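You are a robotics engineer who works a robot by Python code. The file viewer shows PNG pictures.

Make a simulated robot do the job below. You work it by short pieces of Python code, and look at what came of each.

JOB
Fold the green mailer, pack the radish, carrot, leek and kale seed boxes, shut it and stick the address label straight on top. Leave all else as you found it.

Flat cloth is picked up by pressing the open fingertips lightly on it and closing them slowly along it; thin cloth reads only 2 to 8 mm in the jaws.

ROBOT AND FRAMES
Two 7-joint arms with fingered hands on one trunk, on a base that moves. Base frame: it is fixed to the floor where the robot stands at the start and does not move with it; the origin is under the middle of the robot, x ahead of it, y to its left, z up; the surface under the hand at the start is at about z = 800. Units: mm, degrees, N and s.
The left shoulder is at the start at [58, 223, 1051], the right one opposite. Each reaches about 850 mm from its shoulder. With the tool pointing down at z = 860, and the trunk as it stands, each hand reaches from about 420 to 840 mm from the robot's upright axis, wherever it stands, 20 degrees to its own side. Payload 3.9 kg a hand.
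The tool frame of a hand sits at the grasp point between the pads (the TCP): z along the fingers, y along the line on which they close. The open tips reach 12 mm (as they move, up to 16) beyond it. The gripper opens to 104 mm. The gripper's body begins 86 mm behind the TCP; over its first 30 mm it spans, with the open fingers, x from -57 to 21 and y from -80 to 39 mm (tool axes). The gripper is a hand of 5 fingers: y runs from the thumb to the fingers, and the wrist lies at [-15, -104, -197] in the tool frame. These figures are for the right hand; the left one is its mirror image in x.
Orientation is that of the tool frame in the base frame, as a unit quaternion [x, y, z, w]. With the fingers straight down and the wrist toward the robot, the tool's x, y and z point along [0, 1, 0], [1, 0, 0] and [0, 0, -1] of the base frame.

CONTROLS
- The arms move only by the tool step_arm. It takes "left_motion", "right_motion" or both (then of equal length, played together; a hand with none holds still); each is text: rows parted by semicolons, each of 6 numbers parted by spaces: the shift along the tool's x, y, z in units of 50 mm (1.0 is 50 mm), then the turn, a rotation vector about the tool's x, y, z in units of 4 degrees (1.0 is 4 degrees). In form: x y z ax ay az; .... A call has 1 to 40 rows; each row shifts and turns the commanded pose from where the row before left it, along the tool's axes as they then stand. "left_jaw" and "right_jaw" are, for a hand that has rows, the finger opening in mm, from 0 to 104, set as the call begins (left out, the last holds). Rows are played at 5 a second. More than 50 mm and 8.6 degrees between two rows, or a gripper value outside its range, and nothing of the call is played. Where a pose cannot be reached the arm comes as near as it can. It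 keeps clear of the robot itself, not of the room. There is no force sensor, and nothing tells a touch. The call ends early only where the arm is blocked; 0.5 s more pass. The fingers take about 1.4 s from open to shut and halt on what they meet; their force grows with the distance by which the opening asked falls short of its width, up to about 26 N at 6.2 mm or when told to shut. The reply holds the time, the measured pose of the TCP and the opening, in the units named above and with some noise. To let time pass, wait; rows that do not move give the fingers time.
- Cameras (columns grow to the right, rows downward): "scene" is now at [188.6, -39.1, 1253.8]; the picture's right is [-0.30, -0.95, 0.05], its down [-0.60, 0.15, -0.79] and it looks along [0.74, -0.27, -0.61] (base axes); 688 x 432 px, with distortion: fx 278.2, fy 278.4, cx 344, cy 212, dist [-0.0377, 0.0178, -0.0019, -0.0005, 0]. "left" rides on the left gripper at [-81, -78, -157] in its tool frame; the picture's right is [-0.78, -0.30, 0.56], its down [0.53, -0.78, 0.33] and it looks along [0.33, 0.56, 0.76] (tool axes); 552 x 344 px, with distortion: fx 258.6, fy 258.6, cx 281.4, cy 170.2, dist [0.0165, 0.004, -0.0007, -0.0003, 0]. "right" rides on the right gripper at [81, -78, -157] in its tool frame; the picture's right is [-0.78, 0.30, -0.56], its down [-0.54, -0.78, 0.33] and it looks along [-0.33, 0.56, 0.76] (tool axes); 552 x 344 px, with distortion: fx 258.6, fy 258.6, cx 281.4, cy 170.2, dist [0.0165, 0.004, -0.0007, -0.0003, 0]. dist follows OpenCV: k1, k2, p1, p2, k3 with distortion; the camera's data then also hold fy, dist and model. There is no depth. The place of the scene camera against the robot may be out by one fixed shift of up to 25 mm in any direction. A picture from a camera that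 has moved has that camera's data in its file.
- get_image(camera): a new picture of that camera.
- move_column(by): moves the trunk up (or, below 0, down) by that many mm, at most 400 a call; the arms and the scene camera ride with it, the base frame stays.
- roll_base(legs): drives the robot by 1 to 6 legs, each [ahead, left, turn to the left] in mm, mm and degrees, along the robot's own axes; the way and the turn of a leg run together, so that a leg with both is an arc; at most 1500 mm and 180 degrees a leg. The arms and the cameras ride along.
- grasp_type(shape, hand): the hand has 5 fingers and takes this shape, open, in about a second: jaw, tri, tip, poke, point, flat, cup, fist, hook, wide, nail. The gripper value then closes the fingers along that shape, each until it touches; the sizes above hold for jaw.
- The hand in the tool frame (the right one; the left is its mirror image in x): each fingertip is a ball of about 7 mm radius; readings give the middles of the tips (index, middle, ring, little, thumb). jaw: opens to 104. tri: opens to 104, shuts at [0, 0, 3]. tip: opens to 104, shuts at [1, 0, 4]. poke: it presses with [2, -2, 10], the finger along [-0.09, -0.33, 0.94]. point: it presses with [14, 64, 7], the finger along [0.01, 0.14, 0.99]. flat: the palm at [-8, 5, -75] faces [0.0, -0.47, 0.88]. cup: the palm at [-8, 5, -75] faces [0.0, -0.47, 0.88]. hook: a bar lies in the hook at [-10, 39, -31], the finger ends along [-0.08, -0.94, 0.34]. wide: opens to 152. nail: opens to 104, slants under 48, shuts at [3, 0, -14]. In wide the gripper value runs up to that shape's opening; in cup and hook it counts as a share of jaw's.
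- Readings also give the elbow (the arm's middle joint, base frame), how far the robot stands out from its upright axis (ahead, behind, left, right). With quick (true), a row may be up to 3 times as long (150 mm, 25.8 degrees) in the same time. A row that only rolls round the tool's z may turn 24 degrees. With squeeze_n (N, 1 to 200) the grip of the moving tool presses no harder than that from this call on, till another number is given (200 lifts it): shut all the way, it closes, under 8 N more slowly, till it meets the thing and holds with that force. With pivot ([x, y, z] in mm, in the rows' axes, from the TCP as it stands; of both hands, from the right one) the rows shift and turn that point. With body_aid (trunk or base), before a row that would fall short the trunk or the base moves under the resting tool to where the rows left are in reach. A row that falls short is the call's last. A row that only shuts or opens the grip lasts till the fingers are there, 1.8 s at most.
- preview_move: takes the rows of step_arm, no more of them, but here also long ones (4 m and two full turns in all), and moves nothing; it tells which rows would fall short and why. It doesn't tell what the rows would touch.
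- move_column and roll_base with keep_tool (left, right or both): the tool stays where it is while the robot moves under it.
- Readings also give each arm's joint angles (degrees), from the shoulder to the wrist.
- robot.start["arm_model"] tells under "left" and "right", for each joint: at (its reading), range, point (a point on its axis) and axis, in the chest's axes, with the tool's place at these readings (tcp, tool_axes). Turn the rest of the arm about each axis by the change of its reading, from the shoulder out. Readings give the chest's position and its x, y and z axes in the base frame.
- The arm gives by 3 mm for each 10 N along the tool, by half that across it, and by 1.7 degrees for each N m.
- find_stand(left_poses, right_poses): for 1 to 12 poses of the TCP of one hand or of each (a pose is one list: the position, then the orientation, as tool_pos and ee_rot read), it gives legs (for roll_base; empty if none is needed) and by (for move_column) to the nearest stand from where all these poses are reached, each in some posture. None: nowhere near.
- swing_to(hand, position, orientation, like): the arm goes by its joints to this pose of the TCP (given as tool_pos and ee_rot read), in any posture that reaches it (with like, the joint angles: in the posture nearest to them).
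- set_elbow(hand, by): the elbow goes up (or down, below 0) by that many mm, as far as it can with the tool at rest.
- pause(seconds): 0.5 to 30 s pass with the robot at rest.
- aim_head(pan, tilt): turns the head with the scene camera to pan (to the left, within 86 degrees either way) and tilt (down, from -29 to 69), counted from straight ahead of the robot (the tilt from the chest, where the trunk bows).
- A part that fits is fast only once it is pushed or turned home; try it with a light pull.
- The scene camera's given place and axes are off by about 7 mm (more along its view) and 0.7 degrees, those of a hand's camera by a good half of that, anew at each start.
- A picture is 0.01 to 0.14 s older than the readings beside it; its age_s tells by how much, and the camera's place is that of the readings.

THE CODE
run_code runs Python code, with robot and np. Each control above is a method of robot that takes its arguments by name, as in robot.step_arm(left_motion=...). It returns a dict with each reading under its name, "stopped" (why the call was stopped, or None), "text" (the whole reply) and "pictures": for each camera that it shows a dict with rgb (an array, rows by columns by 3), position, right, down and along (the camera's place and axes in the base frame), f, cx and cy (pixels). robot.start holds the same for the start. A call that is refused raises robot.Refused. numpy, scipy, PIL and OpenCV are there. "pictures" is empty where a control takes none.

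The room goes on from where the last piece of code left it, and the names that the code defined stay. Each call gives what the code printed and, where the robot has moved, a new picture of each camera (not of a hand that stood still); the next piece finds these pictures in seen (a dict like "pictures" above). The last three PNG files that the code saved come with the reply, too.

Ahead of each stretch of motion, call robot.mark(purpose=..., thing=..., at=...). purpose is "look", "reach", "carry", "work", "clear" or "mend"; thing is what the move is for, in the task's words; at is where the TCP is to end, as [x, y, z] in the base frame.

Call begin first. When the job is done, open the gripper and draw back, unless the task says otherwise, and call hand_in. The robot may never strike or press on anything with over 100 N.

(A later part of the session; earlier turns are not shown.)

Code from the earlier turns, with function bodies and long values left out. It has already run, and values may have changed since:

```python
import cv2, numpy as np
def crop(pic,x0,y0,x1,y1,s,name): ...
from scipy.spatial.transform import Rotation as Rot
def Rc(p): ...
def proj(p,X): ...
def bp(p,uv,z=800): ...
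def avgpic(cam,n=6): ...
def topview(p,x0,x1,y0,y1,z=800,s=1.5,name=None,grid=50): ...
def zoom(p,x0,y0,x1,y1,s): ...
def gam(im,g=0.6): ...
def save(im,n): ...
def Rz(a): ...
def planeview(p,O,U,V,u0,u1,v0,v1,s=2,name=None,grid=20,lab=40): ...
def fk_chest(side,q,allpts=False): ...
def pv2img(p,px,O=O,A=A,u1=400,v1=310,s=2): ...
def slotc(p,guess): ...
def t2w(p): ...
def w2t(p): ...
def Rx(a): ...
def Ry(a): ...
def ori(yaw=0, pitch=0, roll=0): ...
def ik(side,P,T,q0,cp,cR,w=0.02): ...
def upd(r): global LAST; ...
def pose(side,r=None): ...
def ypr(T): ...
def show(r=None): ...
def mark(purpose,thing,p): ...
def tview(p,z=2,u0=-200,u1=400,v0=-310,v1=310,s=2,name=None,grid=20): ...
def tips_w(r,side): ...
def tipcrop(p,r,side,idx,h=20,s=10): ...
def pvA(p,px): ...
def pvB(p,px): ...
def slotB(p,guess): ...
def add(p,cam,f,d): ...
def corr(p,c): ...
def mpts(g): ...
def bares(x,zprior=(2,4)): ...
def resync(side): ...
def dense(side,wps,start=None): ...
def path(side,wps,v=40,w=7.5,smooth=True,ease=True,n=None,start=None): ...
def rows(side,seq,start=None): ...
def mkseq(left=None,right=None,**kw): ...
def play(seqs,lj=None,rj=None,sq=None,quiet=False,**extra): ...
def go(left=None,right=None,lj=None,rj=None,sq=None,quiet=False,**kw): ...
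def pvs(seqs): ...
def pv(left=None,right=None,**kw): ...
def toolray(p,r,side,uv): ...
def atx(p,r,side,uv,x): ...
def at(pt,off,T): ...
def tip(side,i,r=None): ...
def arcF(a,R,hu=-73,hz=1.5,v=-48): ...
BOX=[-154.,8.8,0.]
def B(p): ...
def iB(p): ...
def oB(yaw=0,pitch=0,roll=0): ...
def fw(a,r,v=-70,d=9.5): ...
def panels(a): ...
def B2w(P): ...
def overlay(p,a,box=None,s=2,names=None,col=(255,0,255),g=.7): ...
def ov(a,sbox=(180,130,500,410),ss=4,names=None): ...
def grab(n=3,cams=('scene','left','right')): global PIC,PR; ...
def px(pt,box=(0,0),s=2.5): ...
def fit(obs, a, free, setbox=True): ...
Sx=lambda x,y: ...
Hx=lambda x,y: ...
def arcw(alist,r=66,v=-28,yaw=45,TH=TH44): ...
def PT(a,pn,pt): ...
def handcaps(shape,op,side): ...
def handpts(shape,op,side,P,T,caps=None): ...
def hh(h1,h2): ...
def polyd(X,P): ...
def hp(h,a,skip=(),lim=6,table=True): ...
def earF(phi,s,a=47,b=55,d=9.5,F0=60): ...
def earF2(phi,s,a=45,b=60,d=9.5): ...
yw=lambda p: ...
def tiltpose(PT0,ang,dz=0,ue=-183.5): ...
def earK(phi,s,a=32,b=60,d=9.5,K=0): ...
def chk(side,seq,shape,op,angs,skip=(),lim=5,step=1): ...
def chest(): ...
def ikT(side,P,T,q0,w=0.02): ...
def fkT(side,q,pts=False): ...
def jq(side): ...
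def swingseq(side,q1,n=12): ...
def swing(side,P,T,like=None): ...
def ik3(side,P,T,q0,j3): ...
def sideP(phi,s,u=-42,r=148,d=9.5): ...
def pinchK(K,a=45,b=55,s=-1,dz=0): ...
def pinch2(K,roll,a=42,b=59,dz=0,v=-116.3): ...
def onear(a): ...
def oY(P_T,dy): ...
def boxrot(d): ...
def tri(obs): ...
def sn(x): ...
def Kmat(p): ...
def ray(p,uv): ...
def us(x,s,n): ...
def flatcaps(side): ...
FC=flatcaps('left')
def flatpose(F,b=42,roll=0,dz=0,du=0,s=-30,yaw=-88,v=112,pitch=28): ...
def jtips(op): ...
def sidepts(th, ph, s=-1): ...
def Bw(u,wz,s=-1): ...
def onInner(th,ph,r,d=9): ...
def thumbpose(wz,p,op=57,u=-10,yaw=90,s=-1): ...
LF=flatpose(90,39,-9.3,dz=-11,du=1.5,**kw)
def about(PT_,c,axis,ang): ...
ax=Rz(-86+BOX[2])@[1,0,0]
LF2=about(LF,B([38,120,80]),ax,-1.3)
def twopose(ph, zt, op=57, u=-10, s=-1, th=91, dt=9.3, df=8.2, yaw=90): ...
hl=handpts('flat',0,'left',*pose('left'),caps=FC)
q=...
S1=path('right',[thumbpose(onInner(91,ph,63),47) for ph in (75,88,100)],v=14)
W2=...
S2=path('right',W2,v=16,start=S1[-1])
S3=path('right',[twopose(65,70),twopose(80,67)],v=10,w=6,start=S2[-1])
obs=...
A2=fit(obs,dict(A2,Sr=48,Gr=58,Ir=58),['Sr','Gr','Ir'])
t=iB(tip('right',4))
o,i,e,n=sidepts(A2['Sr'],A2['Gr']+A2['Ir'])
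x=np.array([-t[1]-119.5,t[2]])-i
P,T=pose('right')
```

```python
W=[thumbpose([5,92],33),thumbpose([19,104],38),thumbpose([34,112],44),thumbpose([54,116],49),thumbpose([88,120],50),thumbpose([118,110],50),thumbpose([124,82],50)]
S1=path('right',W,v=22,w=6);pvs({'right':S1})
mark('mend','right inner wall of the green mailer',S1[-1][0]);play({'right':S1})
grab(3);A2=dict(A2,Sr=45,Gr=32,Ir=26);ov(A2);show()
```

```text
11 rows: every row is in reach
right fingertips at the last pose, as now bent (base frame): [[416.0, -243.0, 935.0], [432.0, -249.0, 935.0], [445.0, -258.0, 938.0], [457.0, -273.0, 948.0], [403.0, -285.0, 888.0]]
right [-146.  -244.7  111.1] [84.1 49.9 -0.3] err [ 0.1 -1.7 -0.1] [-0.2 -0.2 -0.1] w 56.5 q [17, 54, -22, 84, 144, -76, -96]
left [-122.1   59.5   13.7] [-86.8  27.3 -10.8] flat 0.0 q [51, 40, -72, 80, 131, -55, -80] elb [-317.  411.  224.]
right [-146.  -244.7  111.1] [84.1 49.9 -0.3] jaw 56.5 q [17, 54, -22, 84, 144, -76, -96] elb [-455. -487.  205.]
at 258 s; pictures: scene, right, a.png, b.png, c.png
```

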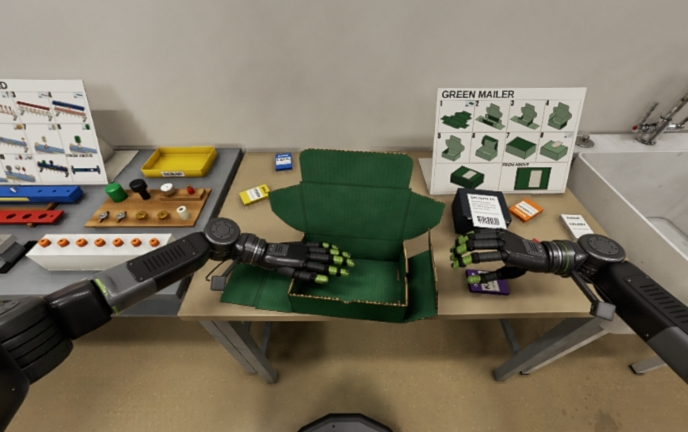

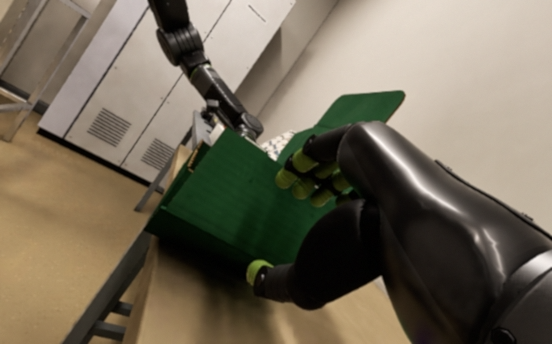

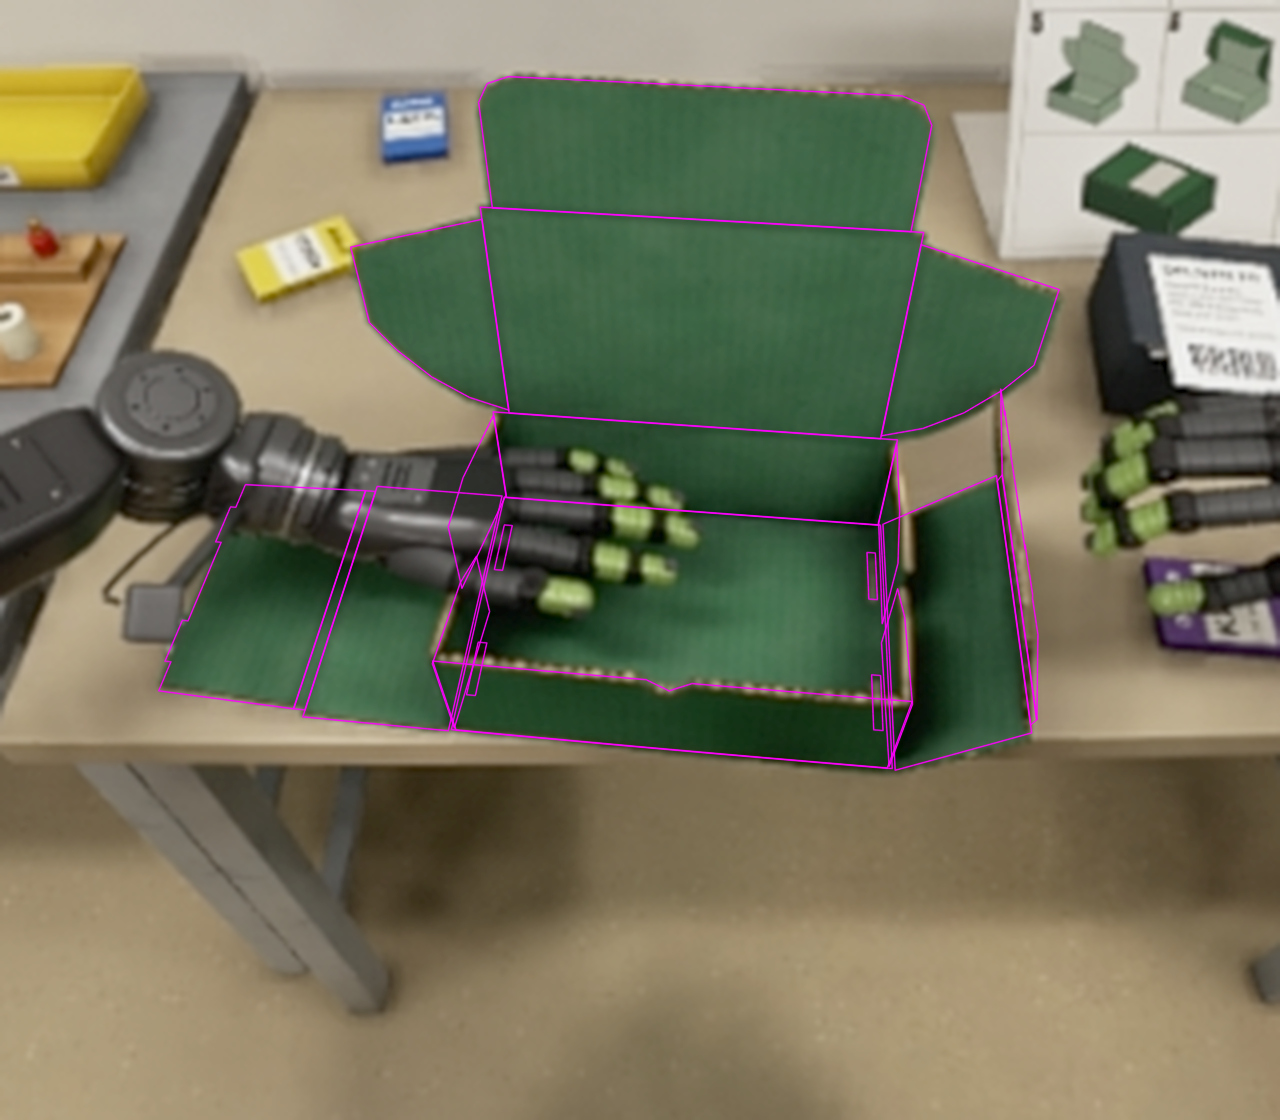

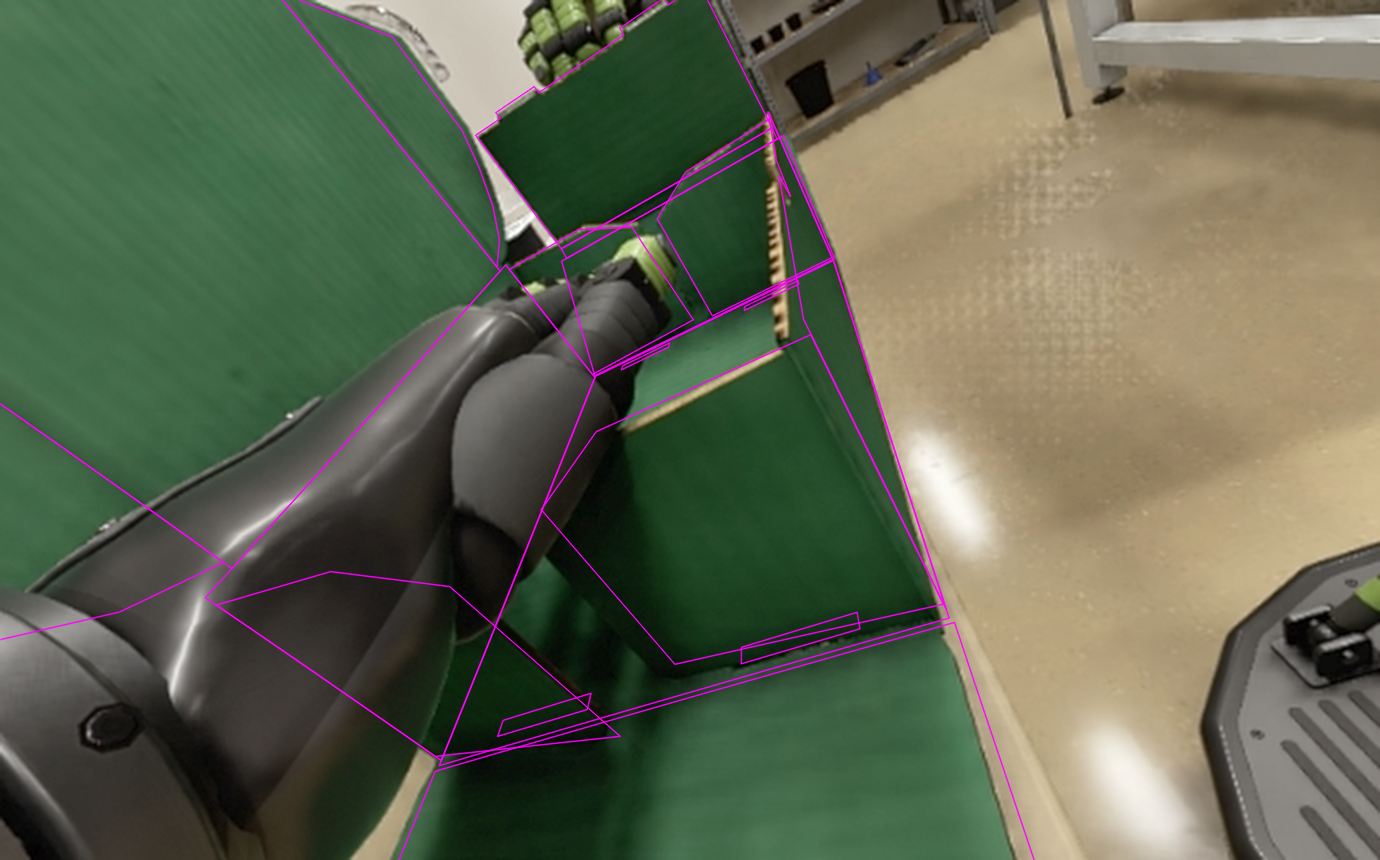

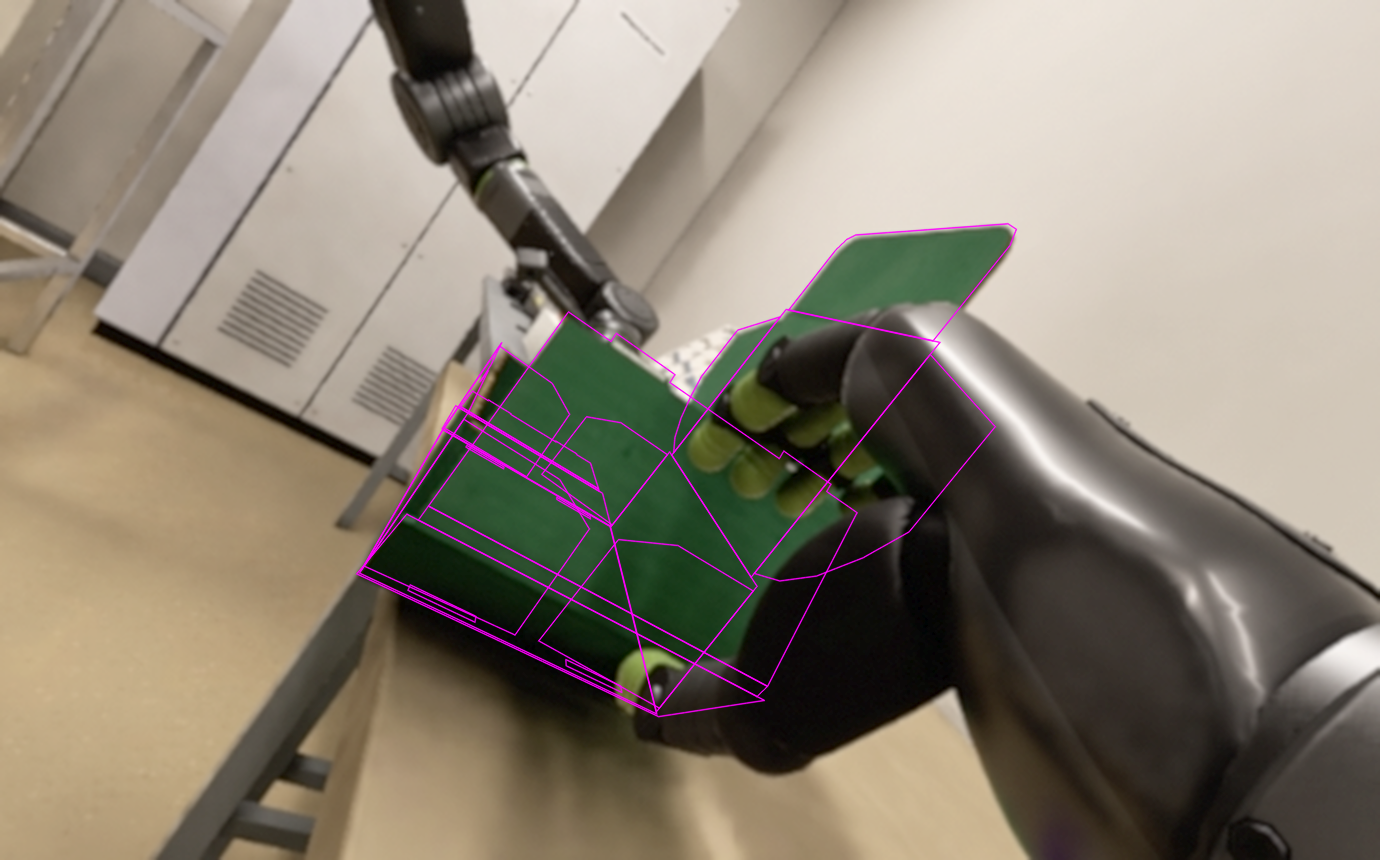

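```python
def fpose(th,ph,r,p,op,u=-4,s=-1,d=8.2):
    off=np.array([-2.5*-s,op/2+6.8,4.]);P,T=at(Bw(u,onInner(th,ph,r,d),s),off,oB(-s*90,p))
    t=iB(P+T@jtips(op)[0]);fpose.t=np.array([s*t[1]-119.5,t[2]]).round(1);return P,T
ST=[(45,58,66,50,68),(60,60,65,45,68),(76,63,63.5,39,68),(91,67,62,33,68),(91,80,61,26,68),(91,92,60,23,68),(91,105,58.5,24,68),(91,122,57,21,58),(91,139,55.5,13,44),(91,156,54,4,30),(90.5,179.5,52,0,9)]
hl=handpts('flat',0,'left',*pose('left'),caps=FC);q=jq('right')
for th,ph,r,p,op in ST:
    P,T=fpose(th,ph,r,p,op);h=handpts('jaw',op,'right',P,T);a=dict(A2,Sr=th,Gr=ph/2,Ir=ph/2);q,e=ik3('right',P,T,q,-35)
    print(th,ph,'thumb',fpose.t,iB(P).round(),hp(h,a,lim=4,skip=('idxT','midT','ringT')),hh(hl,h),q.round())
```

```text
45 58 thumb [106.4  69.1] [  -6. -201.  102.] {} (167, 'midT', 'midT') [  23.   56.  -35.   84.  150.  -71. -101.]
60 60 thumb [74.5 81.4] [  -6. -166.  113.] {} (136, 'midT', 'midT') [ 25.  55. -35.  91. 142. -63. -92.]
76 63 thumb [40.1 83.5] [  -7. -129.  112.] {} (99, 'midT', 'midT') [ 27.  51. -35.  97. 129. -59. -80.]
91 67 thumb [10.5 75.1] [ -7. -96. 100.] {('thT', 'Sr'): 2} (62, 'midT', 'midT') [ 29.  46. -35.  99. 114. -59. -69.]
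91 80 thumb [10.1 70.4] [ -6. -93.  91.] {('thT', 'Sr'): 2} (50, 'midT', 'midT') [ 30.  44. -35. 101. 104. -61. -61.]
91 92 thumb [10.  61.2] [ -7. -92.  80.] {('thT', 'Sr'): 2} (42, 'midT', 'midT') [ 30.  43. -35. 101.  99. -63. -59.]
91 105 thumb [10.8 46.1] [ -6. -93.  65.] {('thT', 'Sr'): 2} (40, 'midT', 'midT') [ 28.  42. -35.  99. 101. -62. -62.]
91 122 thumb [ 8.7 36.9] [ -6. -95.  52.] {('thT', 'Sr'): 0} (45, 'midT', 'mid') [ 28.  41. -35.  99.  96. -64. -61.]
91 139 thumb [ 7.8 35.8] [ -6. -99.  45.] {('thT', 'eFr'): 3, ('thT', 'Sr'): -1} (49, 'midT', 'mid') [ 30.  39. -35. 100.  87. -69. -54.]
91 156 thumb [ 8.  35.7] [  -7. -105.   40.] {('thT', 'eFr'): 3, ('thT', 'Sr'): -1} (49, 'midT', 'mid') [ 31.  36. -35. 102.  77. -77. -47.]
90.5 179.5 thumb [ 8.  32.1] [  -6. -115.   34.] {('thT', 'eFr'): 3, ('thT', 'Sr'): -1, ('litT', 'Ir'): 1} (62, 'midT', 'mid') [ 32.  35. -35. 102.  73. -80. -46.]
at 258 s; pictures: none, as the robot has not moved
```

```python
W=[fpose(44,57,66,50,68,d=14)]+[fpose(*s) for s in ST[:7]]
S1=path('right',W,v=16,w=5.5);print(len(S1))
mark('work','right inner wall of the green mailer',S1[-1][0]);play({'right':S1},rj=68)
grab(3);A2=dict(A2,Sr=91,Gr=52.5,Ir=52.5);ov(A2);show()
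```

```text
13
right [-129.3 -114.7   67.3] [84.  24.  -0.1] err [-0.3  0.5  2.1] [-0.  -0.1 -0. ] w 69.1 q [36, 48, -48, 100, 108, -54, -64]
left [-121.8   60.    13.7] [-86.8  27.2 -11. ] flat 0.0 q [51, 40, -72, 80, 131, -55, -80] elb [-316.  413.  223.]
right [-129.3 -114.7   67.3] [84.  24.  -0.1] jaw 69.1 q [36, 48, -48, 100, 108, -54, -64] elb [-383. -461.  207.]
at 262 s; pictures: scene, right, a.png, b.png, c.png
```

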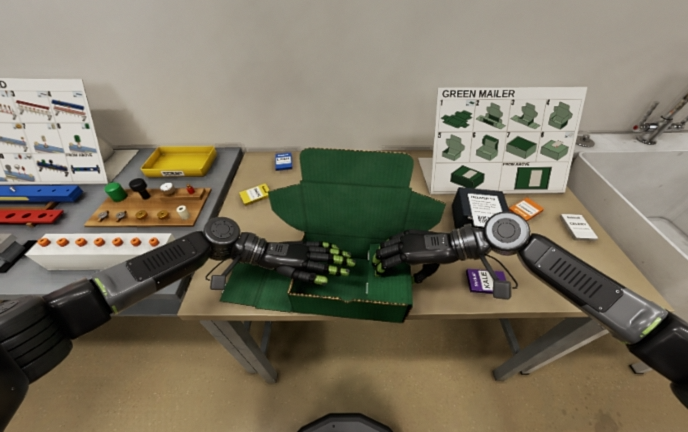

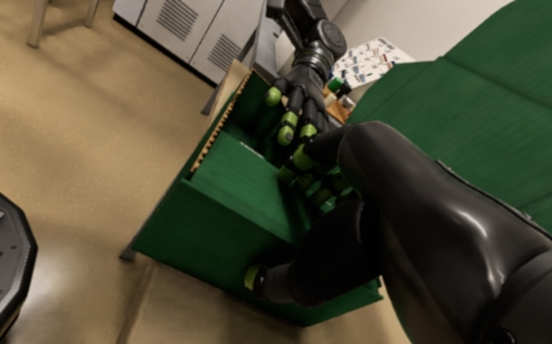

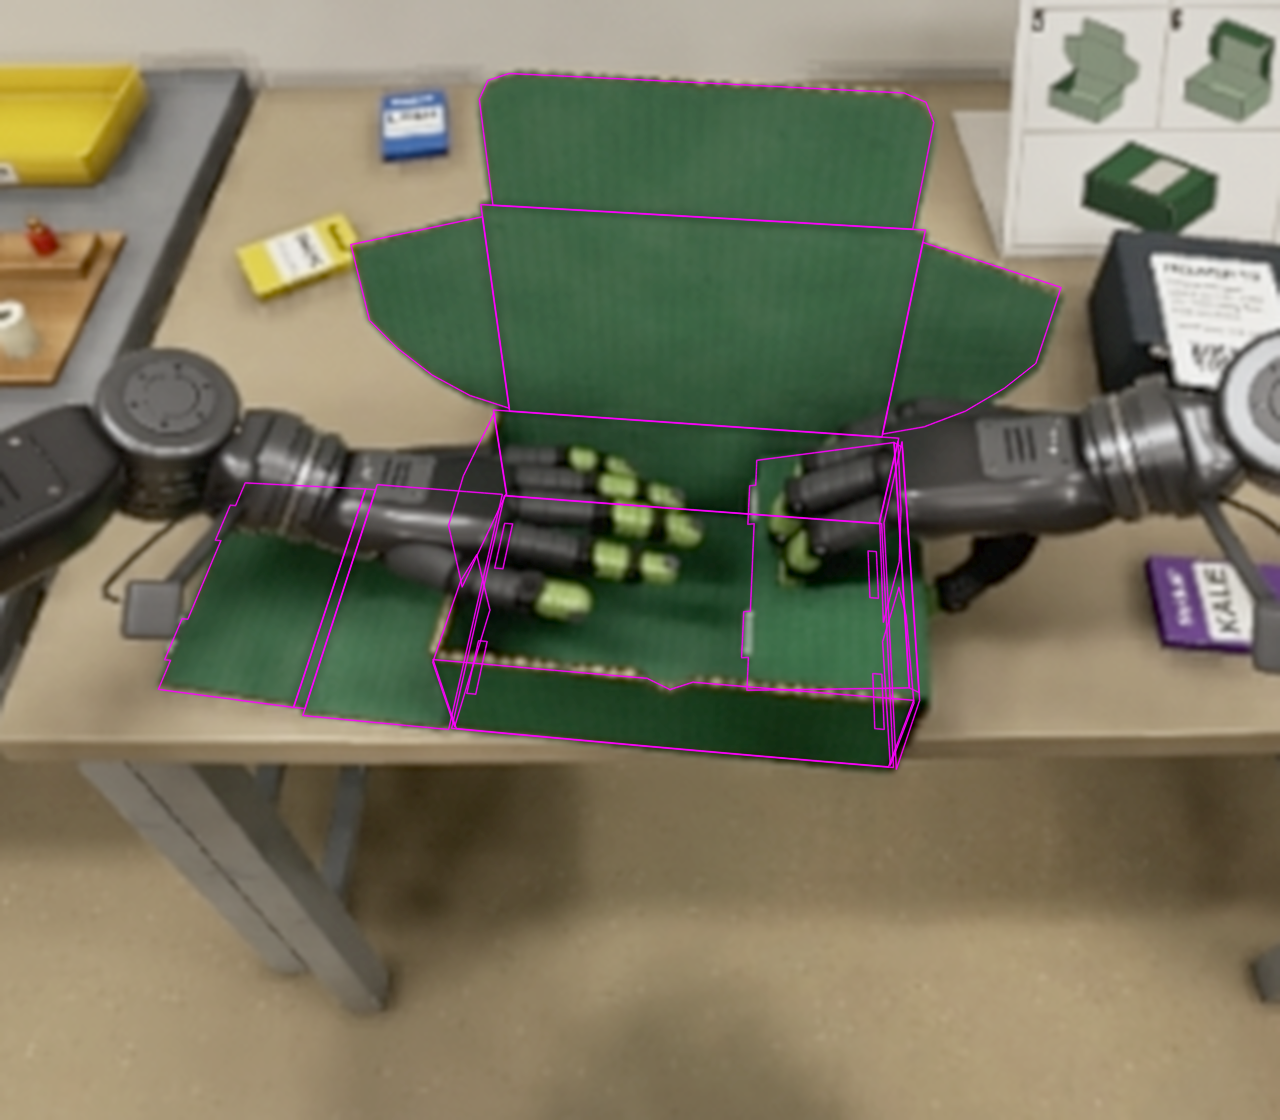

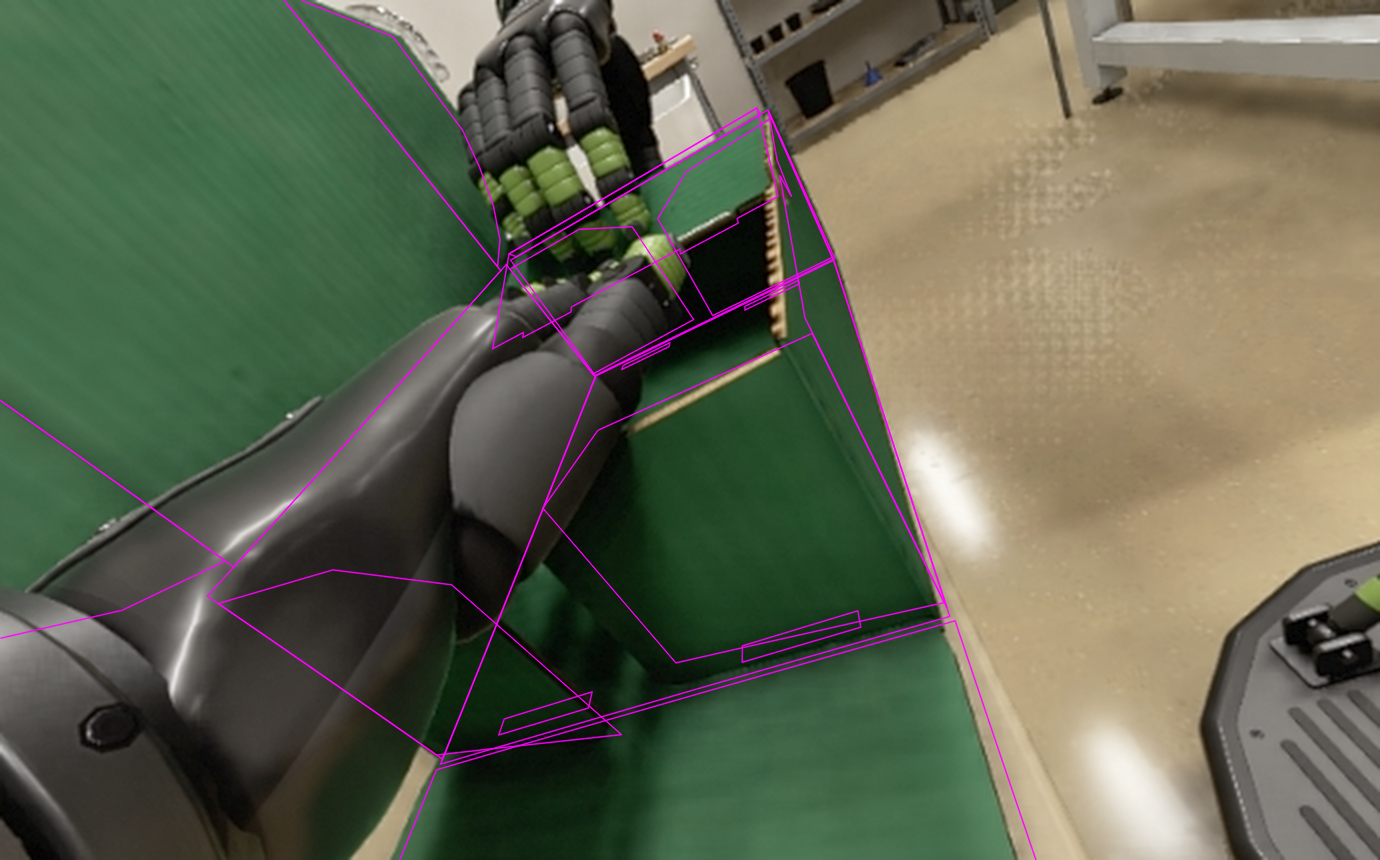

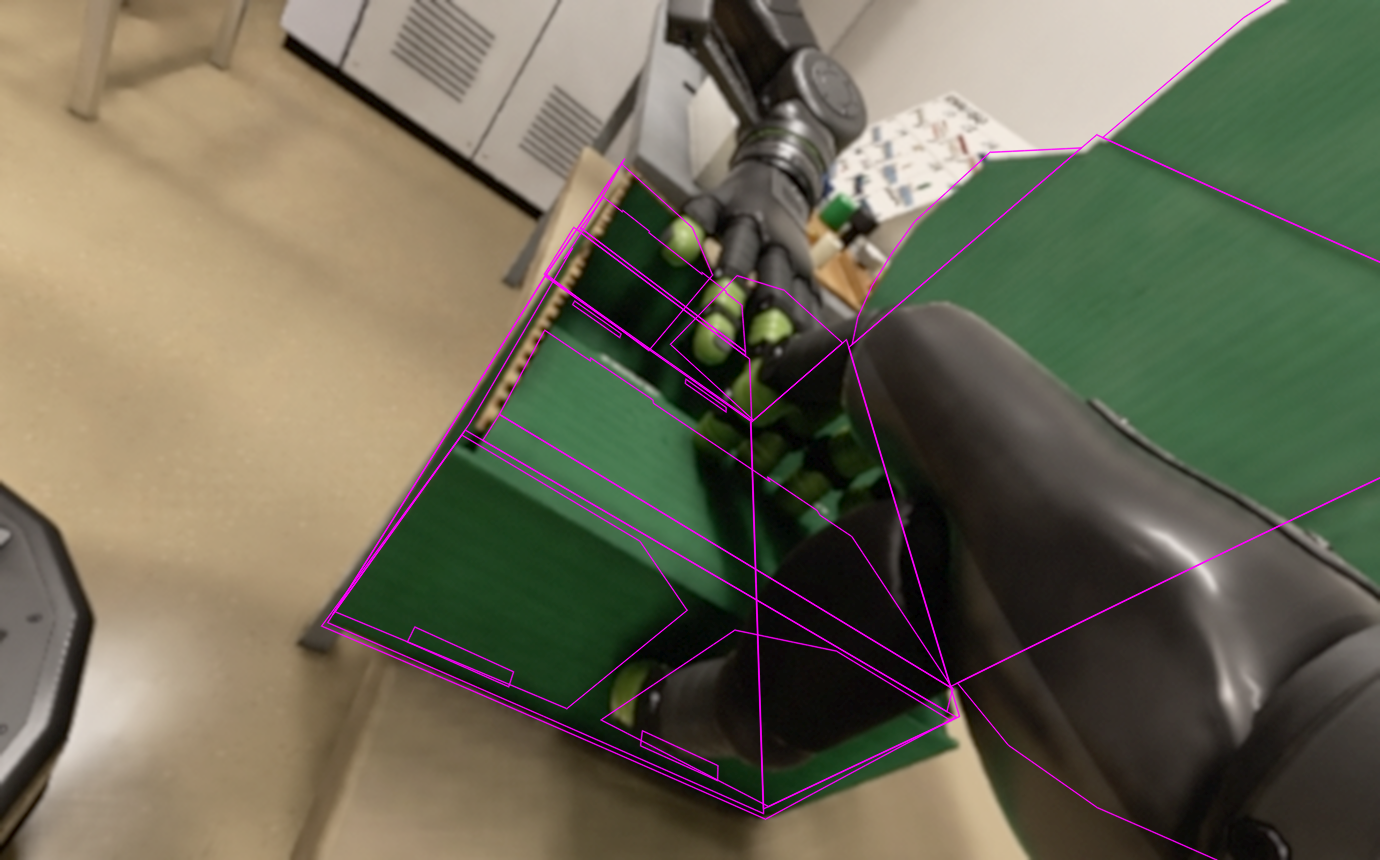

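```python
mark('work','right inner wall of the green mailer',fpose(*ST[9])[0])
for s in ST[7:10]:
    P,T=fpose(*s);P=P+Rz(BOX[2])@[0,.8,0]
    go(None,[(P,T)],rj=s[4],sq=14,n=2,v=12,w=6)
    if abs(pose('right')[0]-P).max()>6: break
grab(3);A2=dict(A2,Sr=91,Gr=85,Ir=71);ov(A2);show()
for k in (0,1,4): print(iB(tip('right',k)).round(1))
```

```text
right [-130.6 -116.1   53.8] [83.7 21.3 -0. ] err [-1.5  0.   1.5] [ 0.3 -0.1 -0.2] w 55.7 q [37, 48, -49, 100, 105, -54, -62]
right [-129.2 -120.9   44.5] [84.  13.2 -0. ] err [ 0.4 -0.8 -0.3] [ 0.1 -0.   0. ] w 41.8 q [41, 47, -54, 101, 96, -56, -54]
right [-131.2 -127.4   39.7] [83.8  4.3 -0.1] err [-1.  -1.2  0. ] [ 0.2 -0.2 -0.2] w 25.8 q [47, 47, -59, 102, 88, -60, -44]
left [-122.8   60.7   13.7] [-86.8  27.3 -10.8] flat 0.0 q [51, 40, -72, 80, 131, -54, -80] elb [-316.  413.  223.]
right [-131.2 -127.4   39.7] [83.8  4.3 -0.1] jaw 25.8 q [47, 47, -59, 102, 88, -60, -44] elb [-350. -455.  230.]
[-13.3 -88.4  38.5]
[  3.8 -88.3  38.7]
[  -8.  -122.9   36.3]
at 265 s; pictures: scene, right, a.png, b.png, c.png
```

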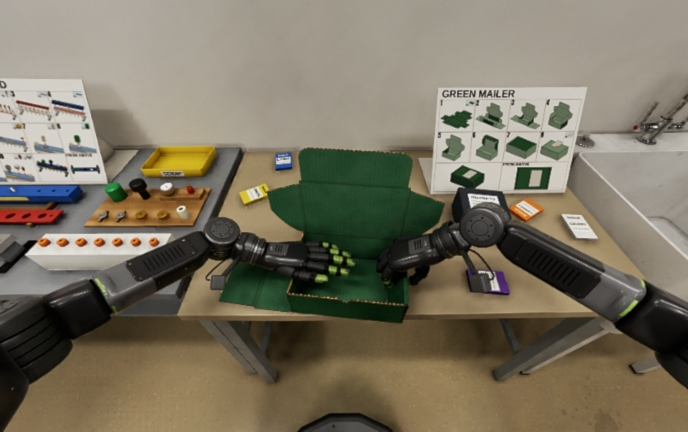

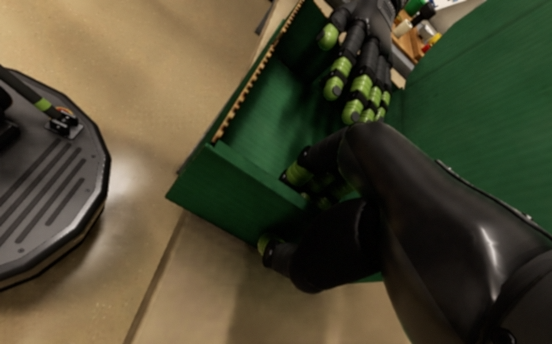

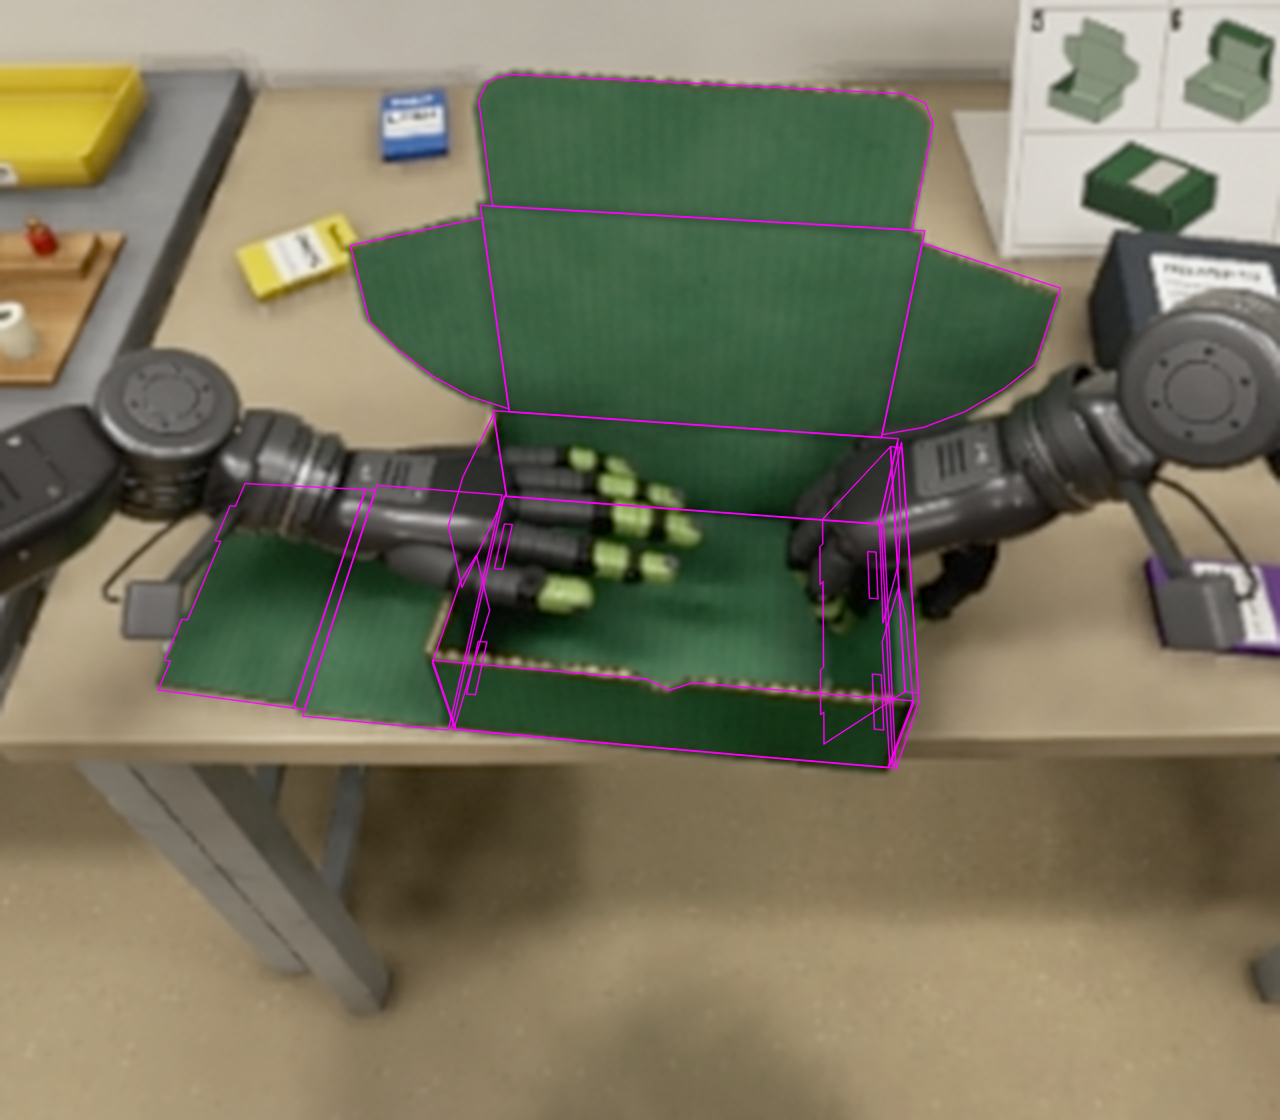

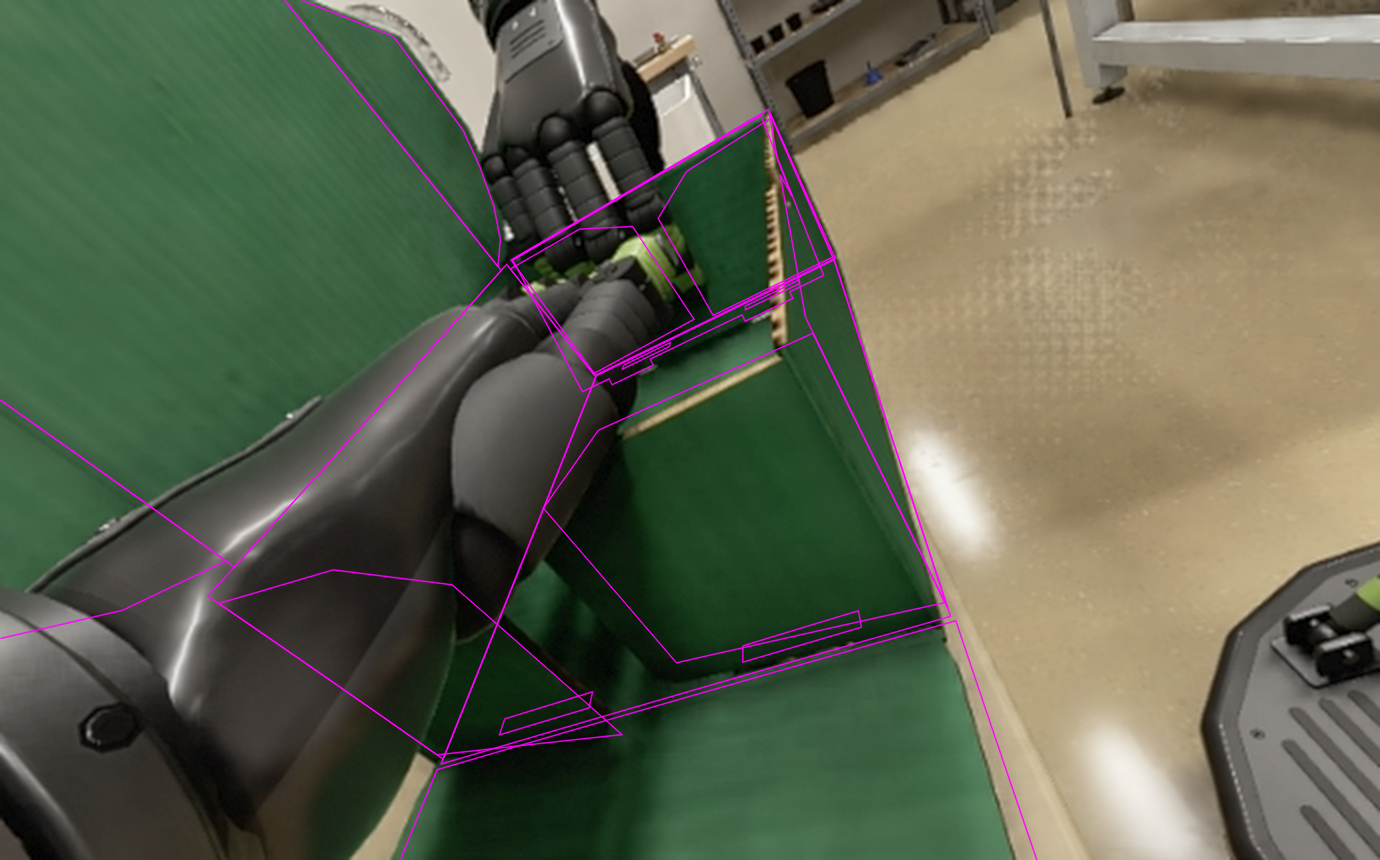

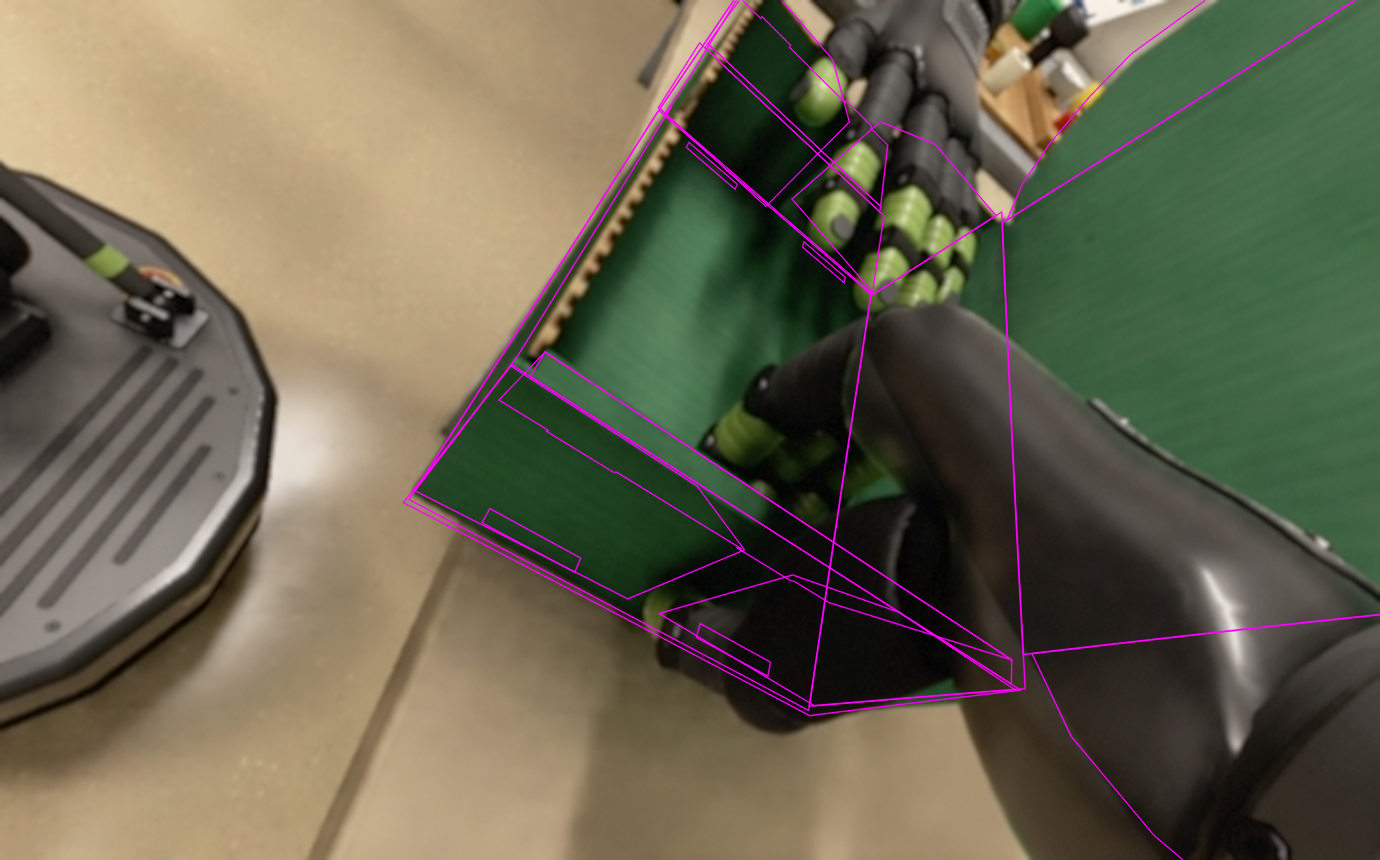

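```python
PR_=(B([-7,-113.5,36]),oB(90,0))
mark('work','right inner wall of the green mailer',PR_[0])
go(None,[PR_],rj=0,sq=200,n=3)
r=go(None,[PR_],n=2);print(r['text'][-600:])
grab(3);A2=dict(A2,Sr=90,Gr=90,Ir=90);ov(A2)
for k in (0,1,2,4): print(iB(tip('right',k)).round(1))
```

```text
right [-130.2 -132.3   40.2] [83.8  0.9  0.1] err [1.5 3.  4.2] [ 0.9 -0.  -0.2] w 22.2 q [48, 47, -60, 103, 86, -62, -42]
right [-130.3 -132.6   40.2] [83.9  0.7 -0.1] err [1.4 2.7 4.2] [ 0.7 -0.2 -0.1] w 21.2 q [48, 46, -60, 103, 86, -62, -42]
th: 21.2
right_shape: jaw
right_fingertips: [[6.0, 17.0, 2.5], [-11.1, 17.2, 2.3], [-26.4, 17.3, -0.3], [-41.6, 14.6, -12.5], [0.1, -14.6, 2.6]]
right_joint angles: [48.5, 46.5, -60.3, 102.9, 85.6, -62.2, -41.6]
right_elbow: [156.4, -405.4, 1035.0]
right joints allow a turn about the tool's z of: [120.0, -160.0]
trunk travel left (down, up): [-306.0, 85.0]
robot x, y, heading: [107.6, 81.5, -18.0]
stands out: [503.0, 364.0, 494.0, 526.0]
chest position: [89.9, 88.8, 1190.9]
chest axes: [[0.9496, -0.3122, -0.0285], [0.3123, 0.95, -0.0006], [0.0273, -0.0084, 0.9996]]
head pan, tilt: [-0.1, 44.0]
[-11.9 -93.6  37.9]
[  5.2 -93.4  38.1]
[ 20.5 -93.4  40.8]
[  -6.  -125.2   37.4]
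at 268 s; pictures: scene, right, a.png, b.png, c.png
```

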